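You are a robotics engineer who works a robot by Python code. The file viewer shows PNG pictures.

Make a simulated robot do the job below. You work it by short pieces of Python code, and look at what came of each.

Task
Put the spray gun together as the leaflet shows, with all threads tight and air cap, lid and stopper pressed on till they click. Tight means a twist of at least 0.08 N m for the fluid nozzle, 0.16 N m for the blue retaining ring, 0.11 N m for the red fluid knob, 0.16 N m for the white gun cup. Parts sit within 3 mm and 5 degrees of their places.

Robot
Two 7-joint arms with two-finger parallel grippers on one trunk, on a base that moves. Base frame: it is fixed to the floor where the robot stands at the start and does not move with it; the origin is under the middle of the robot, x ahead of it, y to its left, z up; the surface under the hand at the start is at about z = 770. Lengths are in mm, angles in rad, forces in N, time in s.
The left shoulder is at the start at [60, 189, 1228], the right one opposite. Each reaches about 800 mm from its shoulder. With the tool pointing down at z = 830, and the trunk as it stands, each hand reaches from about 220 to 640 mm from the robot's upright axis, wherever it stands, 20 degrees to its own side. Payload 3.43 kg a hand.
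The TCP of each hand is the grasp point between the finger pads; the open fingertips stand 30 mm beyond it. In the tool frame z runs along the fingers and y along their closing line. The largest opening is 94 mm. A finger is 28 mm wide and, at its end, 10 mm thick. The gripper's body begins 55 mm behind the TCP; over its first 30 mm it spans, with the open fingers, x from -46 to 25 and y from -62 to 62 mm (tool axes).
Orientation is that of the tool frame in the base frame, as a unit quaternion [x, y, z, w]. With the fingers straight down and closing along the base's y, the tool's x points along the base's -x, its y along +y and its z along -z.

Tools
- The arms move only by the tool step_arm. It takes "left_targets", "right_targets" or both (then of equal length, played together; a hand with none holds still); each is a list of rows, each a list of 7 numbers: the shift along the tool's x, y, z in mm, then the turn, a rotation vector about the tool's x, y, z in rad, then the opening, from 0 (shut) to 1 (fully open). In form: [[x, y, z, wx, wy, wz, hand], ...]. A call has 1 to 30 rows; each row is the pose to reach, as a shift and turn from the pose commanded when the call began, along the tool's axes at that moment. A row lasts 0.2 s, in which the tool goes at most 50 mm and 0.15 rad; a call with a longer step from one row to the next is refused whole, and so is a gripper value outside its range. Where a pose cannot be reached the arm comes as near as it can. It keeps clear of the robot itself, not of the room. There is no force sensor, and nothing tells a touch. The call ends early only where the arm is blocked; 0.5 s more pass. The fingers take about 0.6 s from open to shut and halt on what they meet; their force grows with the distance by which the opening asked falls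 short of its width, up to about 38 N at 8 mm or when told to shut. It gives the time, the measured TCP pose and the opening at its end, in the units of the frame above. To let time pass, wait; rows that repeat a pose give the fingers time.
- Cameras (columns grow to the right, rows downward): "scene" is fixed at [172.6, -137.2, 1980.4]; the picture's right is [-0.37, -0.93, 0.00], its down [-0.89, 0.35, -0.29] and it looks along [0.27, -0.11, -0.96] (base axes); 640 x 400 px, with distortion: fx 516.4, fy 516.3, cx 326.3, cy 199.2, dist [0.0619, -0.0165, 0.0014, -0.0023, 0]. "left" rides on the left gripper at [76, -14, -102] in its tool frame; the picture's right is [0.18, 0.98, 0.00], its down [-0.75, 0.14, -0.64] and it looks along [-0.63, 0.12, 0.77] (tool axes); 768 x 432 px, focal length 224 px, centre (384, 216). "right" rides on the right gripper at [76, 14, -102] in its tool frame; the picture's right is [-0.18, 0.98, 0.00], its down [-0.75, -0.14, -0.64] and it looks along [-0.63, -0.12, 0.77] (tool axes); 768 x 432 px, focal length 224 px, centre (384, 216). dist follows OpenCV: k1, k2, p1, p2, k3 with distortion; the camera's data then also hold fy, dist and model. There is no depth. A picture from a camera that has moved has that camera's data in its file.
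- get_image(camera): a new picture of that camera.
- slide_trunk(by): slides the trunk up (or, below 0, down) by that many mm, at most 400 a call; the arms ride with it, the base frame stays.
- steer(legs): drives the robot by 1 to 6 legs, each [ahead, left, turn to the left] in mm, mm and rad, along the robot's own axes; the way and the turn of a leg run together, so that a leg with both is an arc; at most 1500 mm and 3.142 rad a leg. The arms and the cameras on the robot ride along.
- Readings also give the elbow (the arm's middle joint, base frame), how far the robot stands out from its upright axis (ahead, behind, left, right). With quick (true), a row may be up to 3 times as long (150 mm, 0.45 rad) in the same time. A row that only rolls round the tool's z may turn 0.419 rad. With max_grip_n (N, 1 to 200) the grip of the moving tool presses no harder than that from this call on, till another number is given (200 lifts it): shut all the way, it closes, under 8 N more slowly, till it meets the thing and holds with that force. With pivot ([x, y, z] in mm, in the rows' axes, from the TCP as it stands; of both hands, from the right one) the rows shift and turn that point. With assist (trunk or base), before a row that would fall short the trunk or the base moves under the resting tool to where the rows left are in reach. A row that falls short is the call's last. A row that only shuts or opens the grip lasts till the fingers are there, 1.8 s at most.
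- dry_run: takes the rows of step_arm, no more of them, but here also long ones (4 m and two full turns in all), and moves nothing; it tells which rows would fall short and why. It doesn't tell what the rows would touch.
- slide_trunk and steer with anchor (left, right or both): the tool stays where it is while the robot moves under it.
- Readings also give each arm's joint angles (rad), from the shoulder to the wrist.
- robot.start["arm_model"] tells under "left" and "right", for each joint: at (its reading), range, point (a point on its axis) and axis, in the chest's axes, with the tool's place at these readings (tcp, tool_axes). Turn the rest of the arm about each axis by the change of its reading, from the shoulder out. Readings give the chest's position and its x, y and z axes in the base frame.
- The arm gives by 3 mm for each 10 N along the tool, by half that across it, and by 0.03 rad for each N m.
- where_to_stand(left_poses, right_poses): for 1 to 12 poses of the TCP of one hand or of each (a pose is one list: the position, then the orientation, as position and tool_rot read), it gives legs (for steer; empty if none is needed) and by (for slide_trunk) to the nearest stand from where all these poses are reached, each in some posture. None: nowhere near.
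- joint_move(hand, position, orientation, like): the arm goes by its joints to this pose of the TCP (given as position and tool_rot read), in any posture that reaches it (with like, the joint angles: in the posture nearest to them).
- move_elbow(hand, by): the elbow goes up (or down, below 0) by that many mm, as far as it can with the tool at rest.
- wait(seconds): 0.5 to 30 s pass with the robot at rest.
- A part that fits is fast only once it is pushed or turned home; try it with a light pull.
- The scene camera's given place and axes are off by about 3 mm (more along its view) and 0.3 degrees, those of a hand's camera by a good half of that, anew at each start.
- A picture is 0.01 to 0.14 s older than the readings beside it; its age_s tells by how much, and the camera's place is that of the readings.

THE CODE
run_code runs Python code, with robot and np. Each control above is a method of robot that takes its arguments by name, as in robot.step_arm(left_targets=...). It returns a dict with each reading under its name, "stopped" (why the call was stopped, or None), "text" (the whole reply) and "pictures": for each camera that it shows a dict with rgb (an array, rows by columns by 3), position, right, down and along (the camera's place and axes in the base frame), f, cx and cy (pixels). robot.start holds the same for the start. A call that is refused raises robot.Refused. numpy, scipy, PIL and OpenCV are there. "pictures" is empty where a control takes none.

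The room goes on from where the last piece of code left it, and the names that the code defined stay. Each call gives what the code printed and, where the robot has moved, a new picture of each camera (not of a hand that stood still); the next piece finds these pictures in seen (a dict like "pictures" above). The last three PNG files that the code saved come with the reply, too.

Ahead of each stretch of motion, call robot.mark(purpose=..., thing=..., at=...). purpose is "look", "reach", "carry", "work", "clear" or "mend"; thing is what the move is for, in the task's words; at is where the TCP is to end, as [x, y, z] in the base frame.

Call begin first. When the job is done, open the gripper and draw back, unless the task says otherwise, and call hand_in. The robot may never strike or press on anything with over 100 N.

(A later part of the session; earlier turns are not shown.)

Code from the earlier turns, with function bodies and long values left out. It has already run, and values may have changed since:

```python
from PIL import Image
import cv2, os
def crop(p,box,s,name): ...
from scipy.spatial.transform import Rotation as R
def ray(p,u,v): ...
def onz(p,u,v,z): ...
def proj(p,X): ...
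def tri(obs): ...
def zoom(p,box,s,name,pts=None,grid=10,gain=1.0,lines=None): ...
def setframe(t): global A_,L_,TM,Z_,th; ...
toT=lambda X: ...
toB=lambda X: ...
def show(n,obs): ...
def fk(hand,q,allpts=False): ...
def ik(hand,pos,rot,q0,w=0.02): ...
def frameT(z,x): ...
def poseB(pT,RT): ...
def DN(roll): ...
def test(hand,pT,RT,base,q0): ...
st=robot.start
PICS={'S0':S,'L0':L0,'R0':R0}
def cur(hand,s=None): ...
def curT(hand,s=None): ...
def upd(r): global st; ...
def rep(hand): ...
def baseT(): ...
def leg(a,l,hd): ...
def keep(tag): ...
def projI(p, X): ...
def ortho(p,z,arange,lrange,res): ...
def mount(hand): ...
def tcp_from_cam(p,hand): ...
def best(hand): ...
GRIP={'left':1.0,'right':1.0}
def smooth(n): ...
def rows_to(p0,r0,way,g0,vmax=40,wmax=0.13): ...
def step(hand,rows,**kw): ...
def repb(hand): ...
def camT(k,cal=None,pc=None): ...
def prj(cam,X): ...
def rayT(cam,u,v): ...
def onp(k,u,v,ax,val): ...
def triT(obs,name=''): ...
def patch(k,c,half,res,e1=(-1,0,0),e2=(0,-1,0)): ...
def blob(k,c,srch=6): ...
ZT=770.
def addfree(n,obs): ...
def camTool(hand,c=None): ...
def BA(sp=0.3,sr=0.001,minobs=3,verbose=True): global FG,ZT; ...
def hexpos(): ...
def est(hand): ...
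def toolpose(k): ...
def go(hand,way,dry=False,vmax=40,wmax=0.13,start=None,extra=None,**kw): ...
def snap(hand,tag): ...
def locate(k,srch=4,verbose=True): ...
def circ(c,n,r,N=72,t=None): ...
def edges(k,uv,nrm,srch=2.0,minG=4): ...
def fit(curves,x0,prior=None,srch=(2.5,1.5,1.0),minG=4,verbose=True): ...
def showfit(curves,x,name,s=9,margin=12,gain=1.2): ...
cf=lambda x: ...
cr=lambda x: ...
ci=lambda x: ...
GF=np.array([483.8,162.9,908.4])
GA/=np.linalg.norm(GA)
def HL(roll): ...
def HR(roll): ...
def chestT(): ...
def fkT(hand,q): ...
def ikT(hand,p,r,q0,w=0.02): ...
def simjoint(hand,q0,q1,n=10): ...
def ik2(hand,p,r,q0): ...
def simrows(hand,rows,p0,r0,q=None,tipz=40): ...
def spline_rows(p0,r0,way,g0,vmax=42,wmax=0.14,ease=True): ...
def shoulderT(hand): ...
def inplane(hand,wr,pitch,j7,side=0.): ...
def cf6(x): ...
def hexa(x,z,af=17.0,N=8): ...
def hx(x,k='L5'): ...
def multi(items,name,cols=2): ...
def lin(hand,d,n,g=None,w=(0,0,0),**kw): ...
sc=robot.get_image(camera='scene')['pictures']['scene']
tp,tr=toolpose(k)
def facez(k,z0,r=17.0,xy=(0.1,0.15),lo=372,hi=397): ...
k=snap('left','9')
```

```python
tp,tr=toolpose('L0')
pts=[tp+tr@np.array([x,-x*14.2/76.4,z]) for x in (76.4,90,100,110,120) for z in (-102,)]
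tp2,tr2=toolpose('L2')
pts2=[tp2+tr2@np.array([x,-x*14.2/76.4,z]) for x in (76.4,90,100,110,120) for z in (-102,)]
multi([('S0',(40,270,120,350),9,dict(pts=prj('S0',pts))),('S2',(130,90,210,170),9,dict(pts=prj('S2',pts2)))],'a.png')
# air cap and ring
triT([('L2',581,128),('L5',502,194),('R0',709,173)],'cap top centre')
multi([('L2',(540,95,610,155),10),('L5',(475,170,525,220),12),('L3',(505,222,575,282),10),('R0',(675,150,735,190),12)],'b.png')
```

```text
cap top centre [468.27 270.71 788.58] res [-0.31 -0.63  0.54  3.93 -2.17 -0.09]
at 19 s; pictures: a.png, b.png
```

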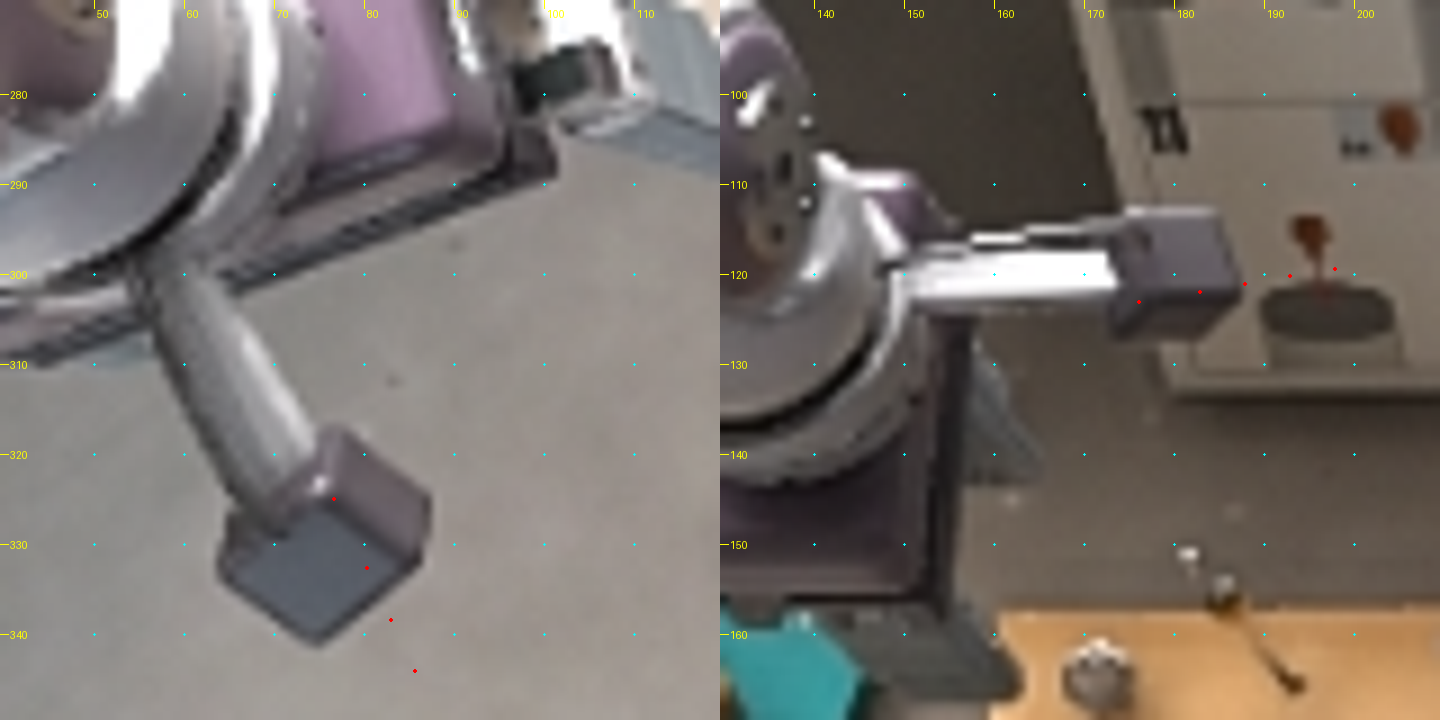

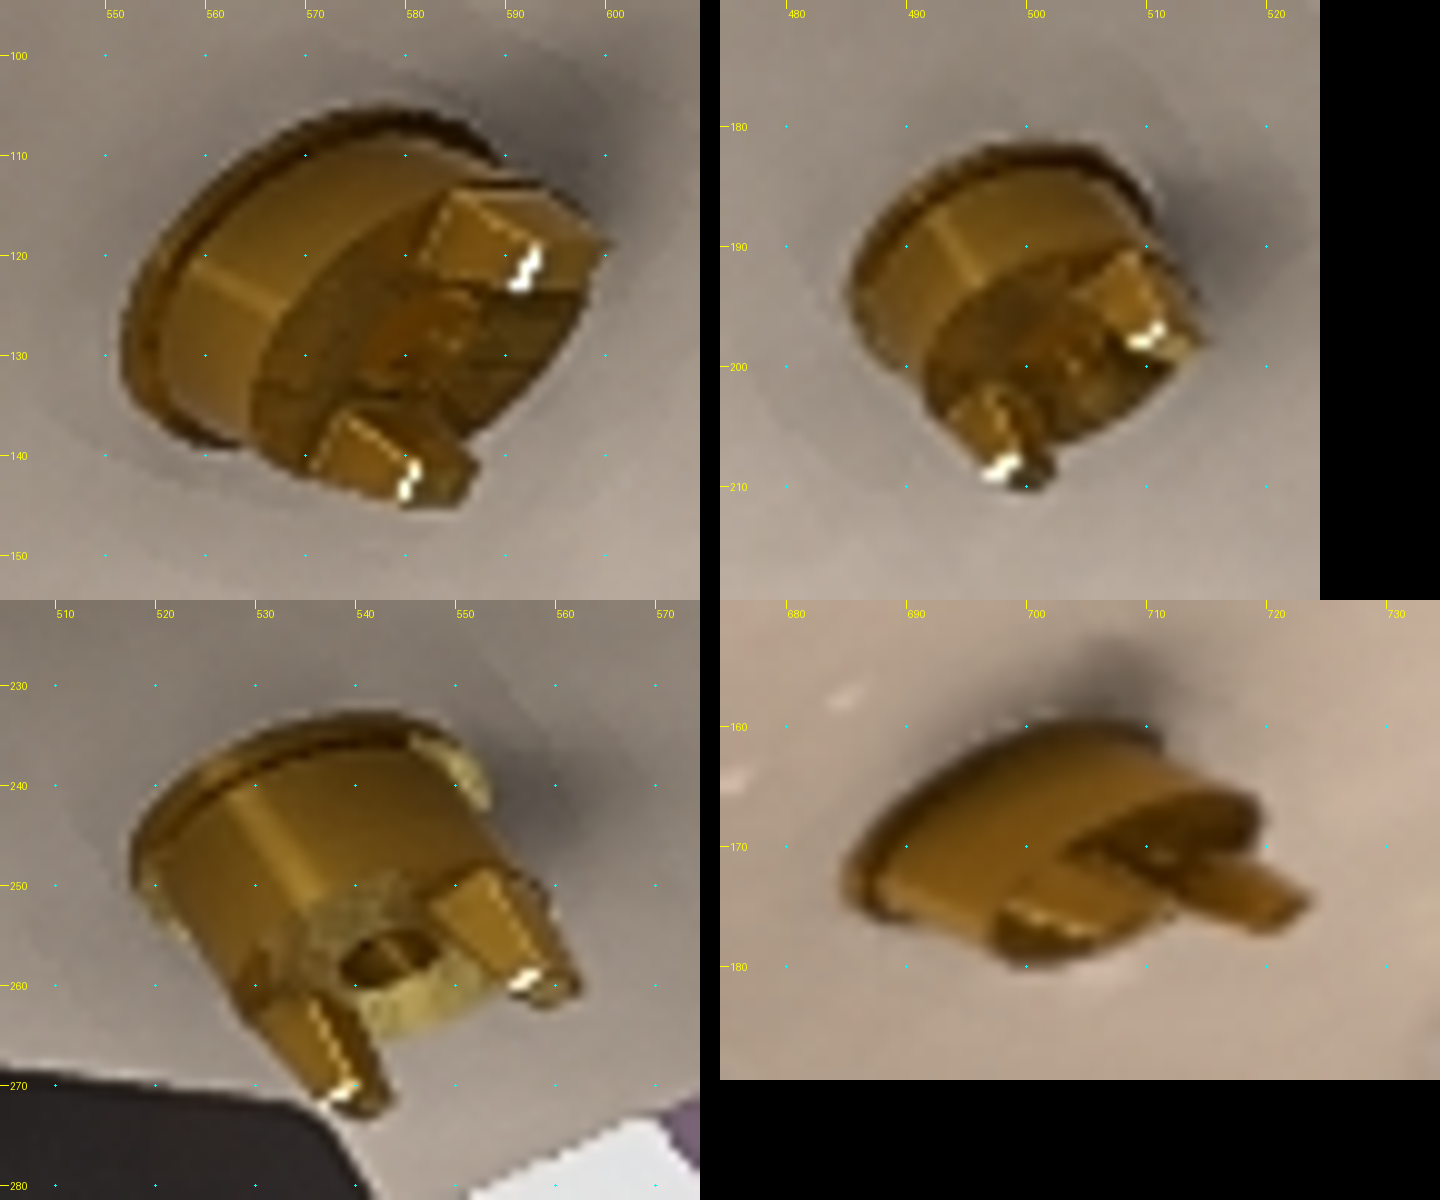

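```python
def roll(hand,ang,rate=0.3,g=None,**kw):
    n=max(2,int(np.ceil(abs(ang)/rate))+1);w=np.ones(n);w[0]=0.5;w[-1]=0.5
    s=np.cumsum(w)/w.sum();g=GRIP[hand] if g is None else g
    return step(hand,[[0,0,0,0,0,float(ang*x),g] for x in s],**kw)
def rollang(hand,r):  # roll of the tool about the gun's axis
    r0=(HL(0) if hand=='left' else HR(0));return R.from_matrix(r0.T@r).as_euler('ZYX')
robot.mark(purpose='work',thing='fluid nozzle',at=list(toB(GF+GA*30)))
ra0=rollang('left',best('left')[1]);print(ra0)
roll('left',3.6);repb('left');print(rollang('left',best('left')[1])[0]-ra0[0]+2*np.pi)
k=snap('left','10');print(facez(k,32))
multi([(k,(340,125,430,215),8)],'a.png')
```

```text
[ 0.15 -0.    0.  ]
left T [484.05 195.59 908.08] rd [485.44 195.11 907.5 ] z [0.0093, -1.0, -0.0011] x [0.5771, 0.0062, -0.8167] w 17.9 q [0.082, 1.227, 0.833, 1.155, -1.656, -1.566, -0.688] t 21.8
3.6046753872892925
32.56096366285742
at 22 s; pictures: scene, left, a.png
```

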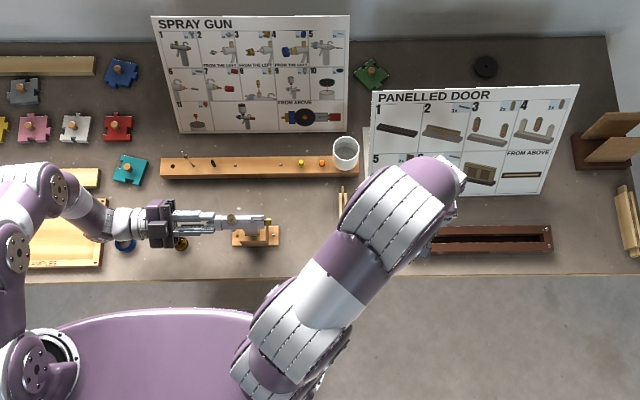

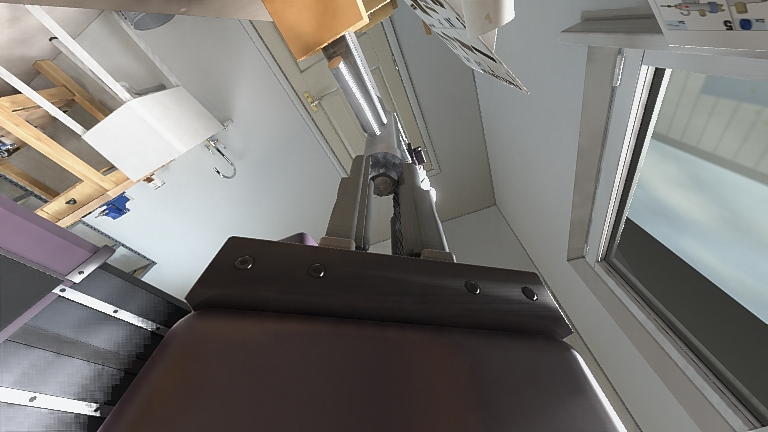

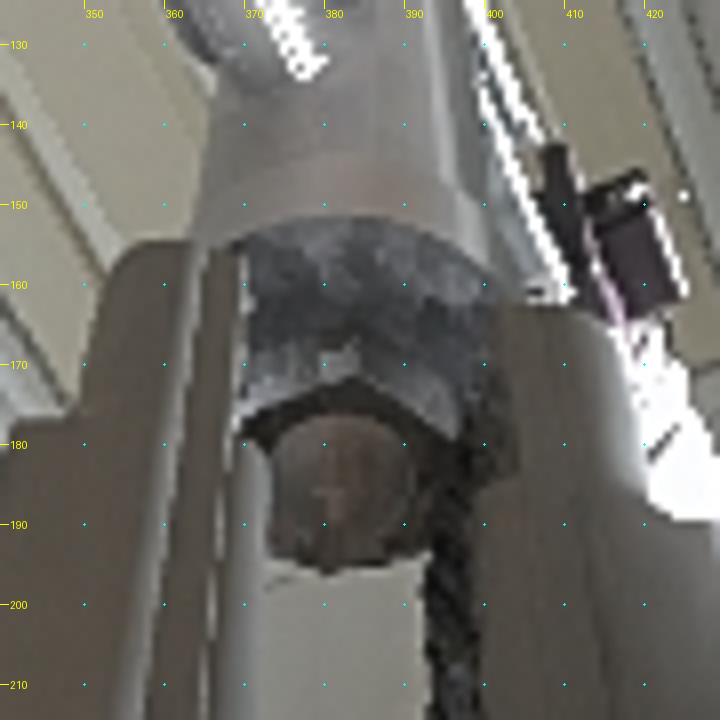

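```python
def screw(hand,ang,adv=0.,rate=0.3,**kw):
    n=max(2,int(np.ceil(abs(ang)/rate))+1);w=np.ones(n);w[0]=0.4;w[-1]=0.5
    s=np.cumsum(w)/w.sum();g=GRIP[hand]
    if adv and abs(ang*s[0])>0.14: s=np.r_[0.13/abs(ang),s]
    return step(hand,[[0,0,float(adv),0,0,float(ang*x),g] for x in s],**kw)
screw('left',2.2,1.0);repb('left');print(rollang('left',best('left')[1])[0]-ra0[0]+2*np.pi)
k=snap('left','11');print(facez(k,32))
multi([(k,(340,125,430,215),8)],'a.png')
```

```text
left T [485.32 195.02 908.85] rd [483.06 194.31 908.5 ] z [0.01, -0.9999, -0.0014] x [0.3209, 0.0018, 0.9471] w 17.9 q [0.077, 1.082, 1.192, 0.815, -1.649, -1.574, -2.761] t 23.9
5.804366241525384
32.140307584512165
at 24 s; pictures: scene, left, a.png
```

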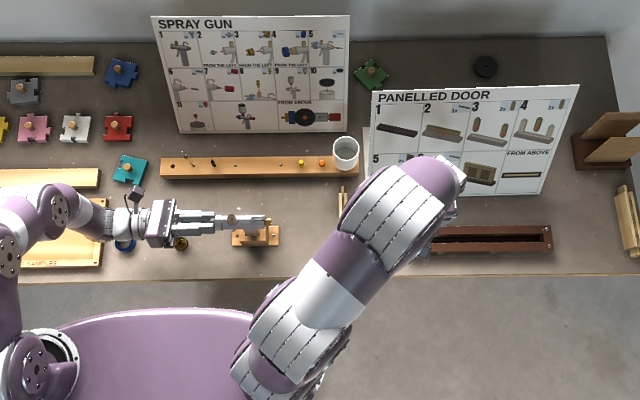

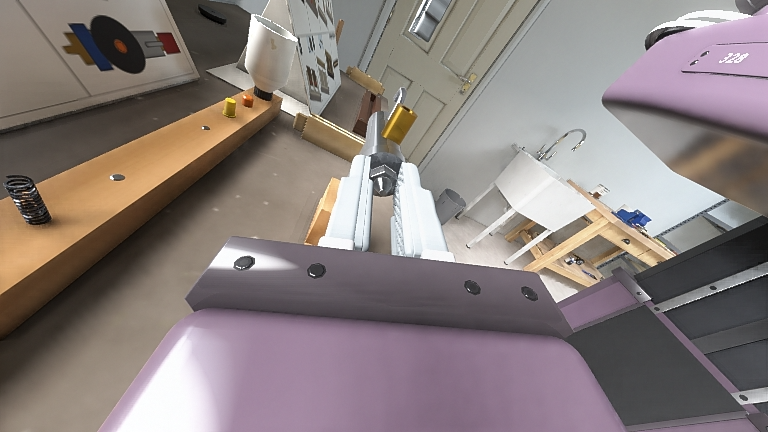

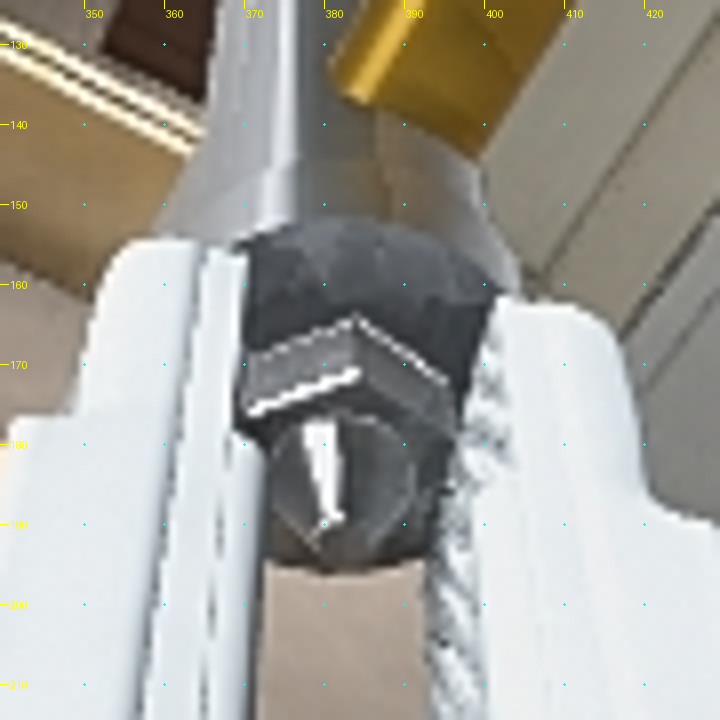

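```python
def rewind(hand,ang,gopen,back=0.,rate=0.41,**kw):
    rows=[[0,0,-back,0,0,0,GRIP[hand]]] if back else []
    rows.append([0,0,-back,0,0,0,gopen])
    n=int(np.ceil(abs(ang)/rate))+1;w=np.ones(n);w[0]=0.5;w[-1]=0.5;s=np.cumsum(w)/w.sum()
    rows+=[[0,0,-back,0,0,float(-ang*x),gopen] for x in s]
    rows.append([0,0,-back,0,0,-ang,0.0])
    return step(hand,rows,**kw)
rewind('left',5*np.pi/3,0.29,back=0.8);repb('left')
k=snap('left','12');print(facez(k,32))
multi([(k,(340,125,430,215),8)],'a.png')
```

```text
left T [486.44 196.4  909.4 ] rd [483.61 195.7  908.1 ] z [0.0073, -1.0, -0.0058] x [-0.6593, -0.0092, 0.7518] w 17.7 q [0.079, 1.396, 0.45, 1.461, -1.653, -1.552, 2.257] t 28.7
31.02984264592405
at 29 s; pictures: scene, left, a.png
```

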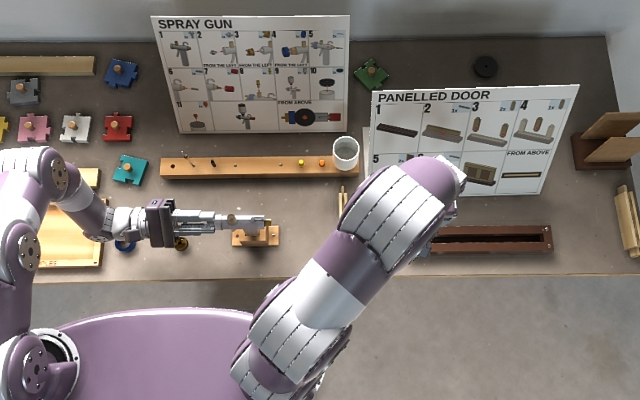

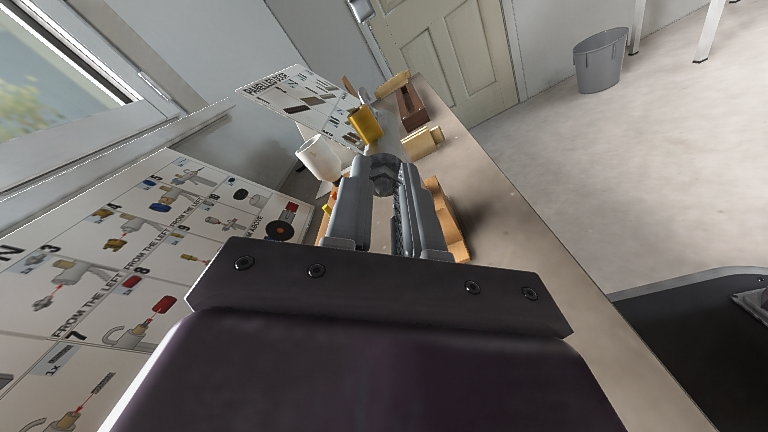

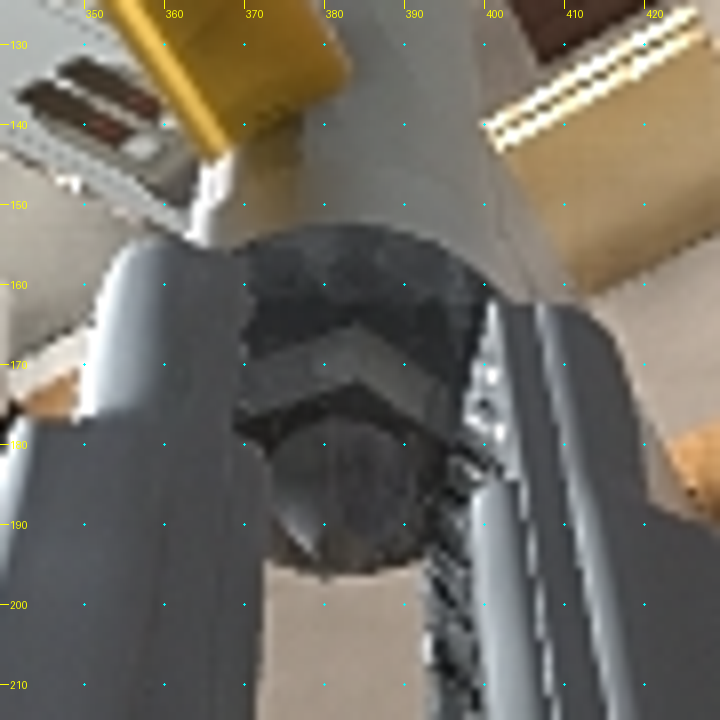

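```python
ra0=rollang('left',best('left')[1])[0]
screw('left',5*np.pi/3,0.8,rate=0.35);repb('left');print((rollang('left',best('left')[1])[0]-ra0)%(2*np.pi),5*np.pi/3)
k=snap('left','13');print(facez(k,31))
multi([(k,(340,125,430,215),8)],'a.png')
```

```text
left T [486.77 193.94 909.32] rd [484.52 194.44 907.4 ] z [0.0103, -0.9999, -0.0006] x [0.3229, 0.0028, 0.9464] w 17.9 q [0.075, 1.098, 1.141, 0.866, -1.649, -1.573, -2.777] t 32.6
5.234397645293278 5.235987755982989
30.386041319638093
at 33 s; pictures: scene, left, a.png
```

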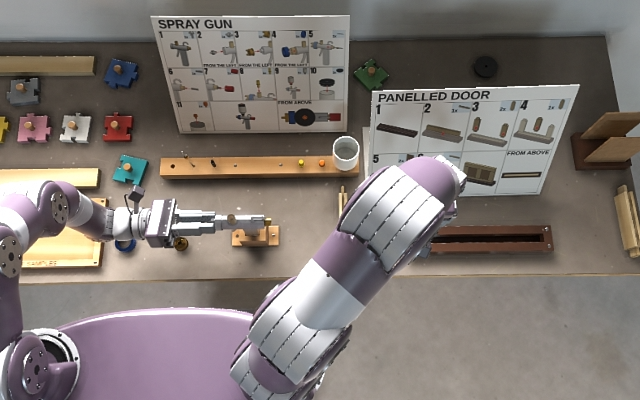

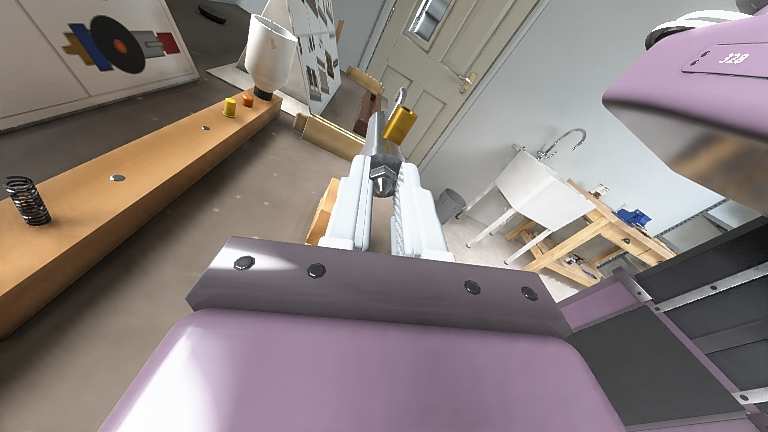

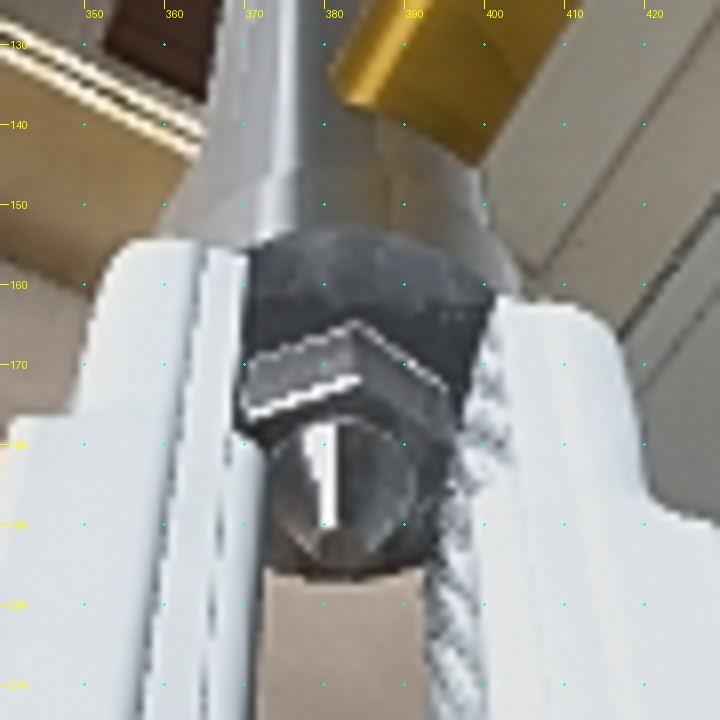

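```python
rewind('left',5*np.pi/3,0.29,back=1.2);repb('left')
k0=snap('left','14');print(facez(k0,31.5))
ra0=rollang('left',best('left')[1])[0]
screw('left',2.1,0.4,rate=0.3);repb('left');print((rollang('left',best('left')[1])[0]-ra0)%(2*np.pi))
k=snap('left','15');print(facez(k,31))
multi([(k0,(340,125,430,215),8),(k,(340,125,430,215),8,dict(gain=1.4))],'a.png')
```

```text
left T [484.1  196.38 909.27] rd [482.88 196.49 907.7 ] z [0.0091, -1.0, -0.004] x [-0.6552, -0.009, 0.7554] w 17.9 q [0.082, 1.408, 0.429, 1.482, -1.651, -1.553, 2.251] t 37.3
30.074904834083412
left T [484.17 193.88 908.98] rd [485.06 193.58 906.5 ] z [0.0096, -0.9999, -0.0069] x [-0.3188, 0.0035, -0.9478] w 17.9 q [0.075, 1.283, 0.689, 1.286, -1.648, -1.557, 0.208] t 39.5
2.1027083764061087
29.77827472333855
at 39 s; pictures: scene, left, a.png
```

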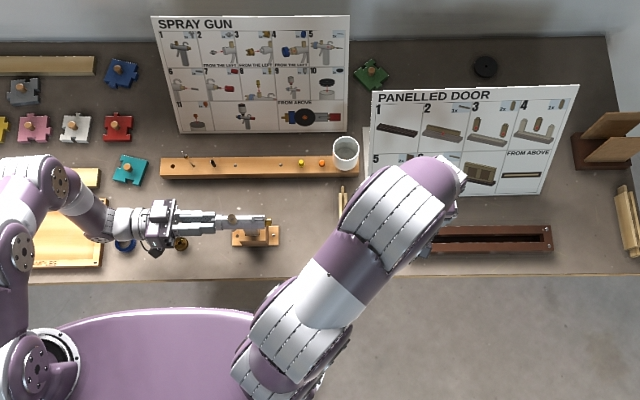

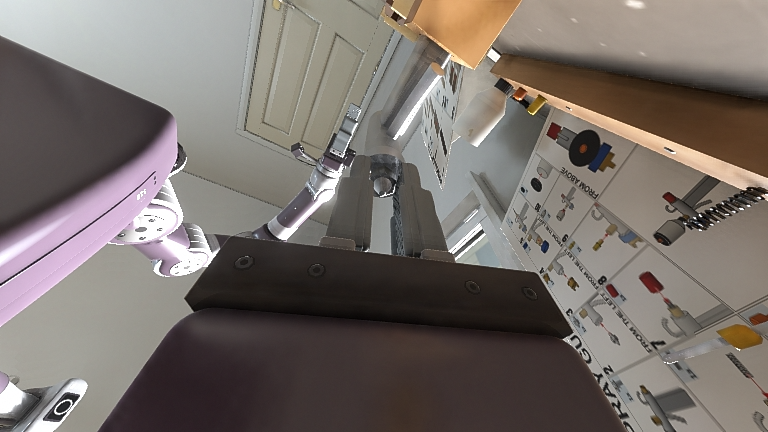

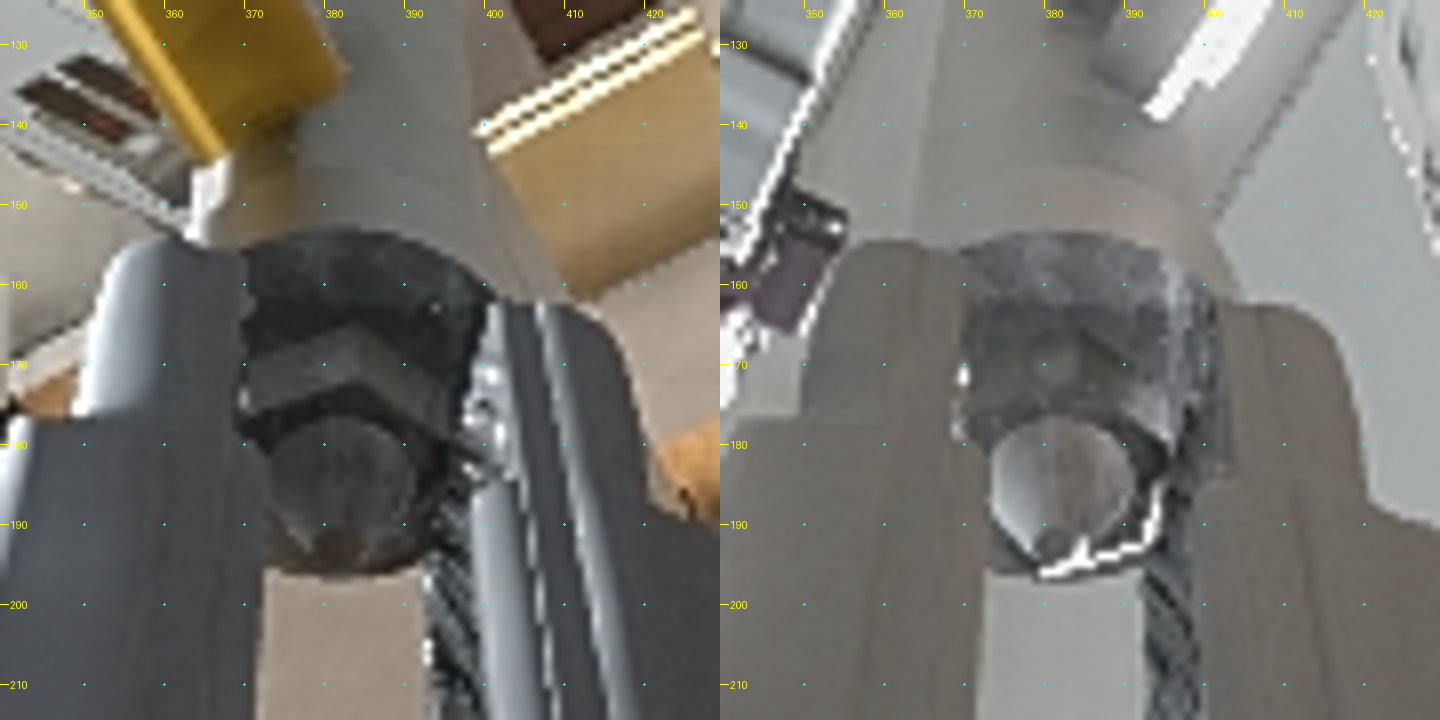

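```python
def rollnow(hand):
    a=rollang(hand,best(hand)[1])[0];b=rollang(hand,curT(hand)[1])[0]
    return a+0.35*((b-a+np.pi)%(2*np.pi)-np.pi)
wrap=lambda a:(a+np.pi)%(2*np.pi)-np.pi
tot=2.1
for i in range(2):
    screw('left',1.55,0.2,rate=0.3);tot+=1.55
    lag=wrap(ra0+tot-rollnow('left'));print('lag',round(lag,4),'w',st['left_grip_width'],st['left_joint angles'])
    k=snap('left','16');print(facez(k,30))
    if lag>0.006 or st['left_grip_width']>18.4: break
multi([(k,(340,125,430,215),8,dict(gain=1.2))],'a.png')
```

```text
lag -0.0023 w 17.9 [0.077, 1.185, 0.916, 1.086, -1.651, -1.564, -1.272]
29.54596631186181
lag -0.0076 w 17.9 [0.077, 1.094, 1.171, 0.829, -1.648, -1.58, -2.733]
29.61746926233641
at 43 s; pictures: scene, left, a.png
```

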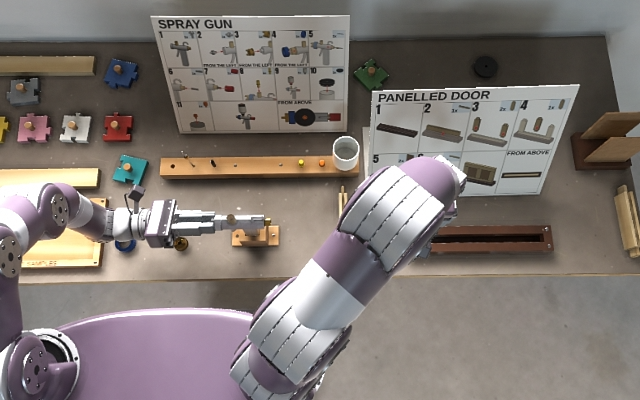

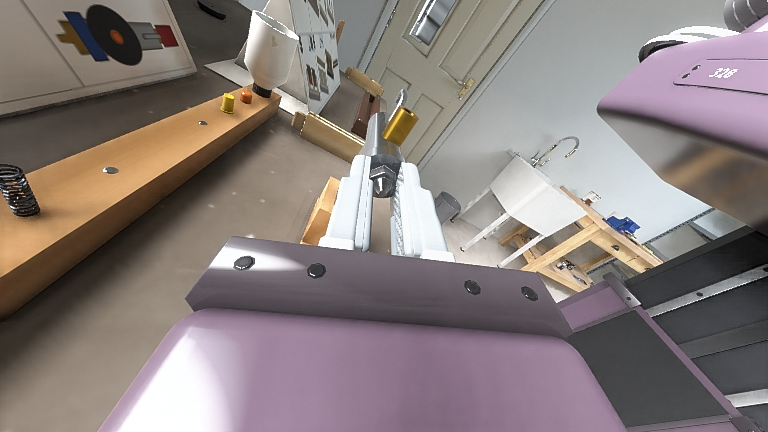

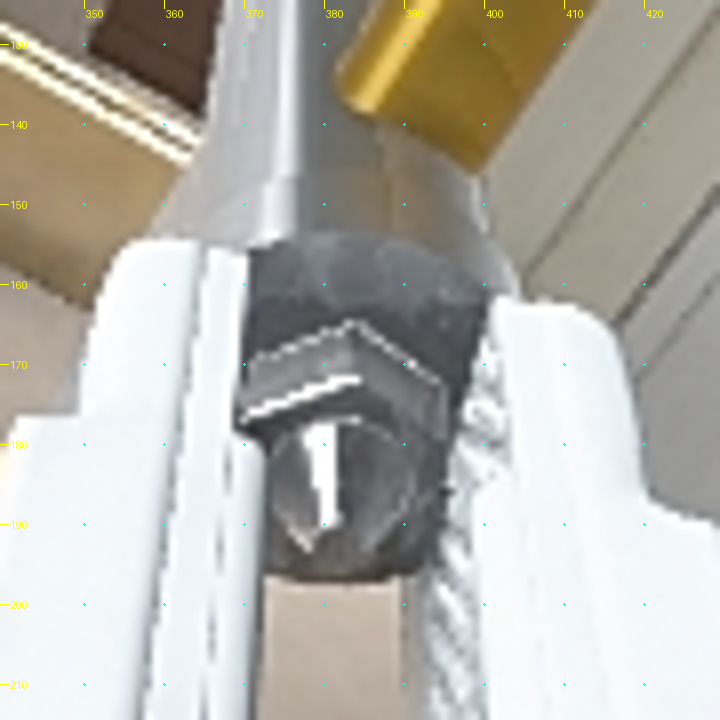

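```python
rewind('left',5*np.pi/3,0.29,back=0.9);repb('left')
k0=snap('left','17');print(facez(k0,30.5))
ra0=rollnow('left');tot=0
for i in range(5):
    screw('left',1.04,0.15,rate=0.26);tot+=1.04
    lag=wrap(ra0+tot-rollnow('left'));print('lag',round(lag,4),'w',st['left_grip_width'],st['left_joint angles'])
    k=snap('left','18');print(facez(k,30))
    if lag>0.005 or abs(st['left_grip_width']-17.85)>0.35: break
multi([(k0,(340,125,430,215),8),(k,(340,125,430,215),8,dict(gain=1.3))],'a.png')
```

```text
left T [486.82 195.99 910.15] rd [484.61 195.87 909.4 ] z [0.0033, -1.0, -0.0023] x [-0.6271, -0.0038, 0.7789] w 18.4 q [0.079, 1.401, 0.44, 1.466, -1.658, -1.553, 2.297] t 47.3
28.112186651412888
lag -0.0028 w 18.0 [0.079, 1.346, 0.564, 1.377, -1.653, -1.557, 1.278]
28.17474041890017
lag -0.0037 w 18.0 [0.077, 1.278, 0.702, 1.274, -1.649, -1.555, 0.271]
28.043124035234964
lag -0.0066 w 17.7 [0.079, 1.229, 0.805, 1.187, -1.658, -1.562, -0.742]
32.38005844192115
lag -0.0063 w 18.4 [0.08, 1.161, 0.969, 1.042, -1.655, -1.567, -1.731]
29.084975391856464
at 53 s; pictures: scene, left, a.png
```

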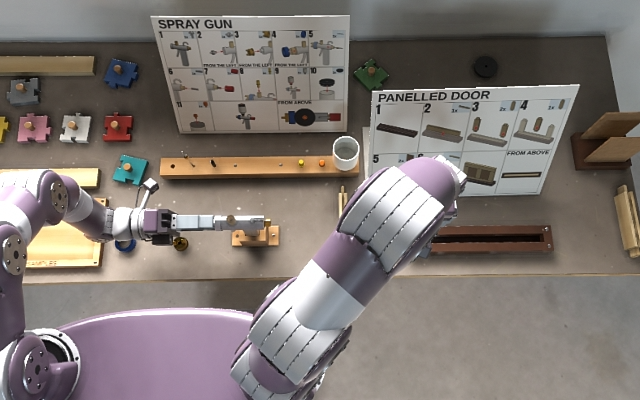

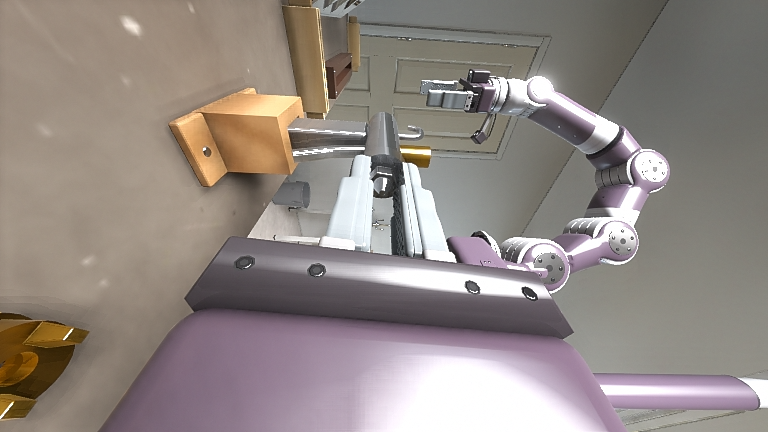

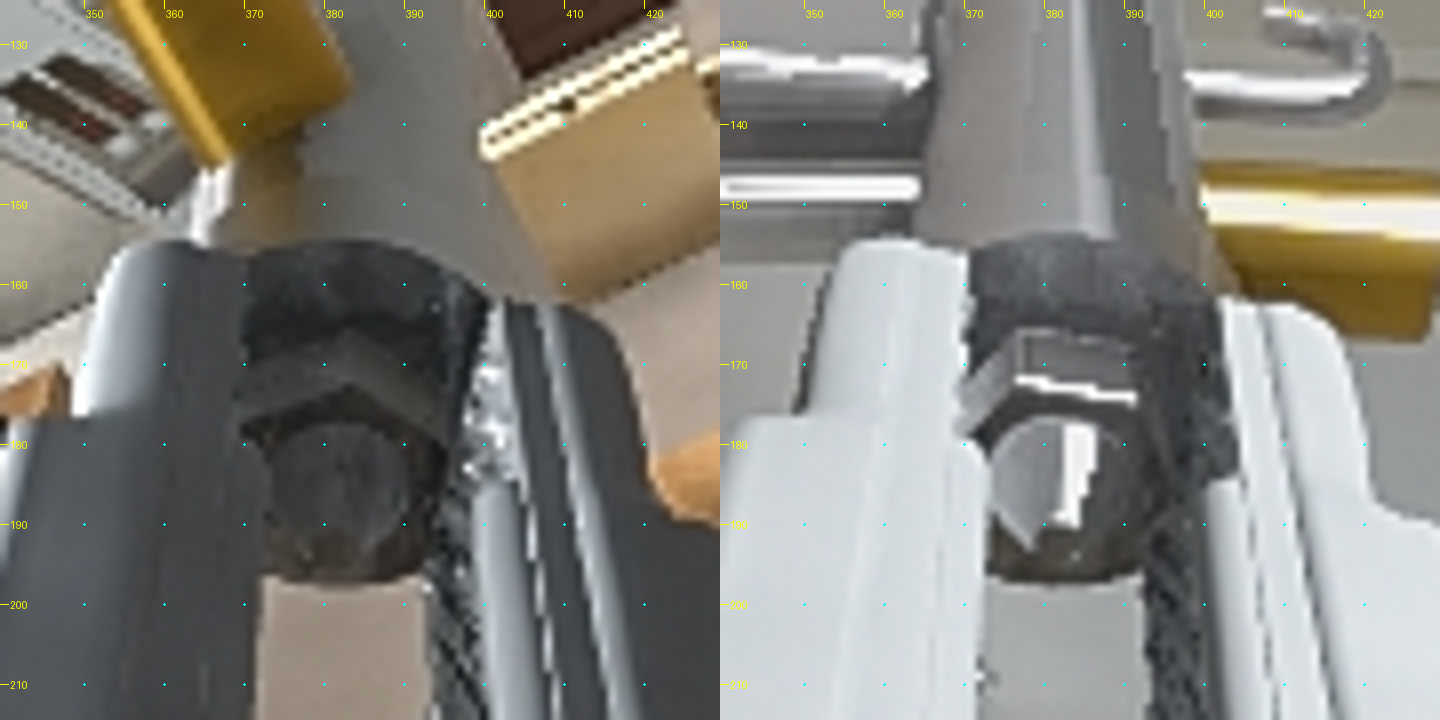

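```python
screw('left',0.5,0,rate=0.15,max_grip_n=24);tot+=0.5
lag=wrap(ra0+tot-rollnow('left'));print('lag',round(lag,4),'w',st['left_grip_width'],st['left_joint angles'])
k=snap('left','19')
def facepatch(k,z,half=16,res=0.06):
    # the view of a plane across the gun's axis, in world orientation (up is up)
    p,r=tcp_from_cam(PICS[k],PICS[k]['hand']);ct=camTool(PICS[k]['hand'])
    up=r.T@np.array([0,0,1.]);up[2]=0;up/=np.linalg.norm(up);rt=np.cross([0,0,1.],up)
    g=np.arange(-half,half,res);I,J=np.meshgrid(g,g,indexing='ij')
    X=np.array([0,0,z])-I[...,None]*up+J[...,None]*rt
    uv=prj(ct,X.reshape(-1,3)).reshape(*I.shape,2).astype(np.float32)
    im=cv2.remap(PICS[k]['rgb'],uv[...,0],uv[...,1],cv2.INTER_CUBIC)
    return np.clip(255*(im/255.)**(1/1.5),0,255).astype(np.uint8)
Image.fromarray(np.hstack([facepatch(k,20.) for k in ('L17','L18','L19')])).save('a.png')
multi([('L18',(350,145,415,205),10,dict(gain=1.5)),('L19',(350,145,415,205),10,dict(gain=1.5))],'b.png')
```

```text
lag -0.0049 w 17.7 [0.079, 1.126, 1.051, 0.965, -1.655, -1.573, -2.201]
at 54 s; pictures: scene, left, a.png, b.png
```

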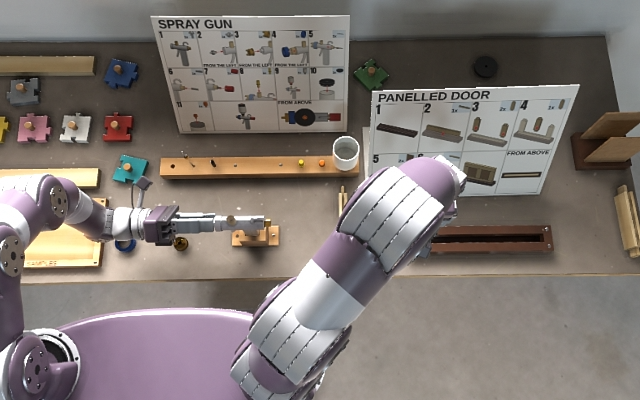

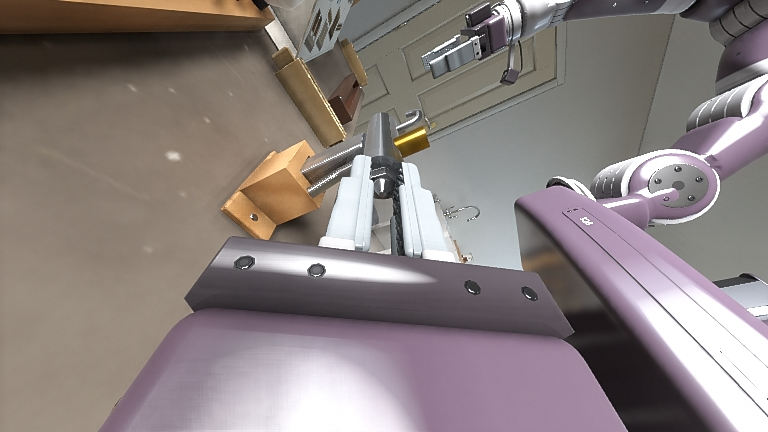

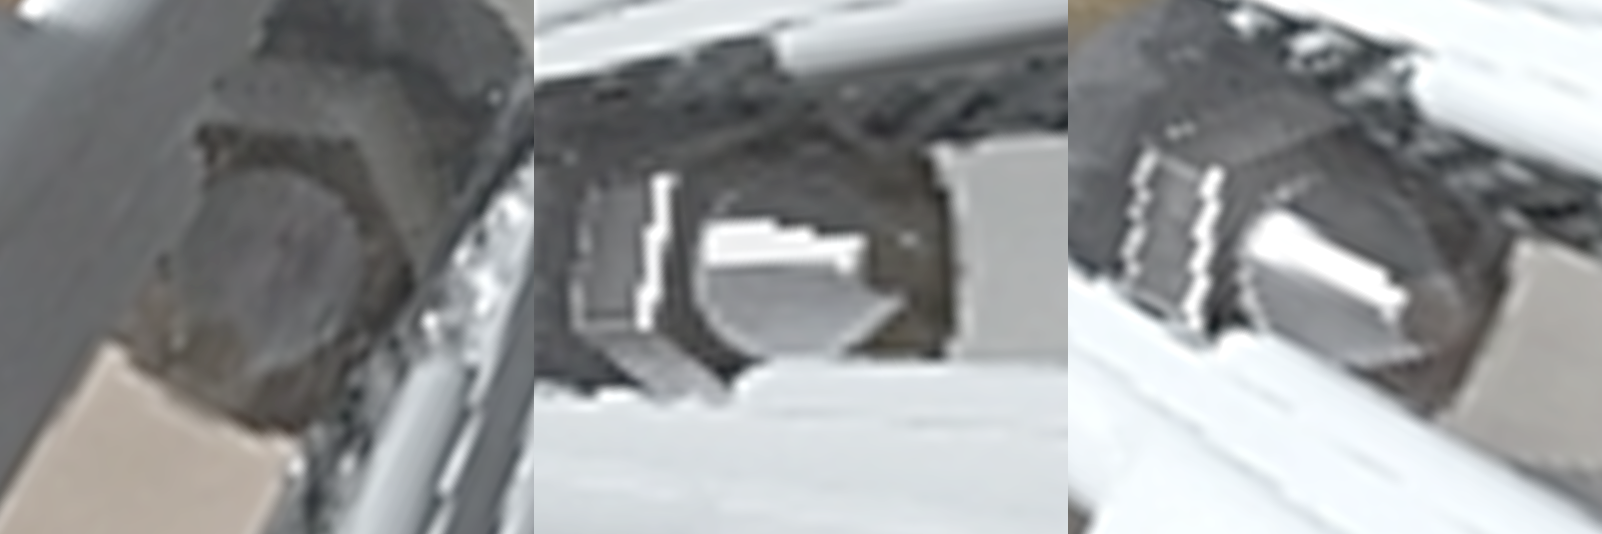

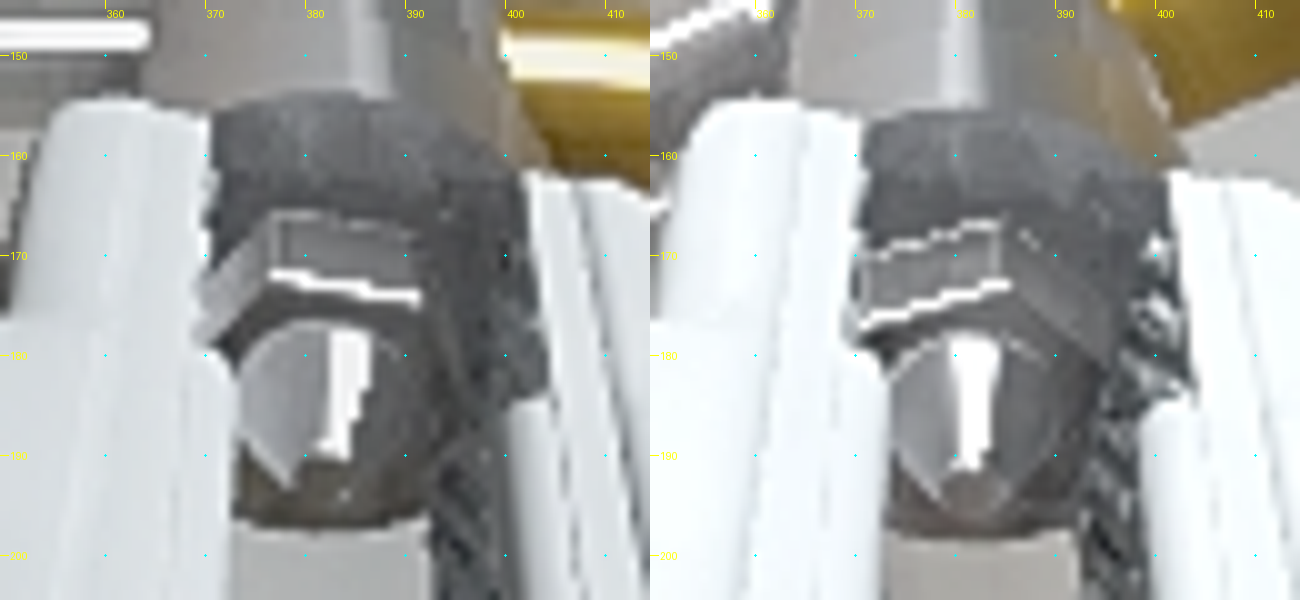

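```python
def vis(k,X,c,n=Z_,front=True):
    o=camT(k)[0];d=X-c;d-=np.outer(d@n,n);m=np.einsum('ij,ij->i',d,o-X)>0
    return m if front else ~m
def ccap(x):
    out=[]
    for k in ('L2','L3','L5'):
        c=np.array([x[0],x[1],ZT]);X=circ(c,Z_,x[2]);out.append((k,None,X,vis(k,X,c)))
        c=np.array([x[0],x[1],x[4]]);X=circ(c,Z_,x[3]);out.append((k,None,X))
    return out
xc=fit(ccap,[468.3,271,16.5,15,790],srch=(3,2,1.2,1),minG=3);showfit(ccap,xc,'a.png',s=10)
h1=triT([('L2',596.5,121),('L3',559.5,260.3),('L5',512.5,198.5),('R0',701,178)],'horn R')
h2=triT([('L2',584,142.5),('L3',541,271.5),('L5',500.3,209),('R0',721.3,175.3)],'horn L')
print(np.degrees(np.arctan2(*(h2-h1)[:2])),(h1+h2)/2)
def cring(x):
    out=[]
    for k in ('L2','L0'):
        c=np.array([x[0],x[1],ZT]);X=circ(c,Z_,x[2]);out.append((k,None,X,vis(k,X,c)))
        c=np.array([x[0],x[1],x[3]]);out.append((k,None,circ(c,Z_,x[2])));out.append((k,None,circ(c,Z_,x[4])))
    return out
xg=fit(cring,[471,400,22,790,15.5],srch=(3,2,1.2,1),minG=3);showfit(cring,xg,'b.png',s=12)
```

```text
fit [467.89 271.39  16.27  14.28 789.77] n [34, 68, 34, 63, 34, 72] rms px 0.31 sd [0.11 0.04 0.08 0.03 0.11]
horn R [473.4  259.85 801.58] res [-1.92 -2.1   0.56 -1.24 -0.24 -2.03  5.83  0.47]
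horn L [464.88 280.71 799.62] res [ 0.   -0.01 -0.15 -0.03  0.2  -0.14  0.13  0.07]
-22.209877974153372 [469.14 270.28 800.6 ]
fit [471.05 398.6   21.43 788.4   14.69] n [35, 69, 70, 33, 71, 72] rms px 0.21 sd [0.05 0.05 0.04 0.07 0.05]
at 54 s; pictures: a.png, b.png
```

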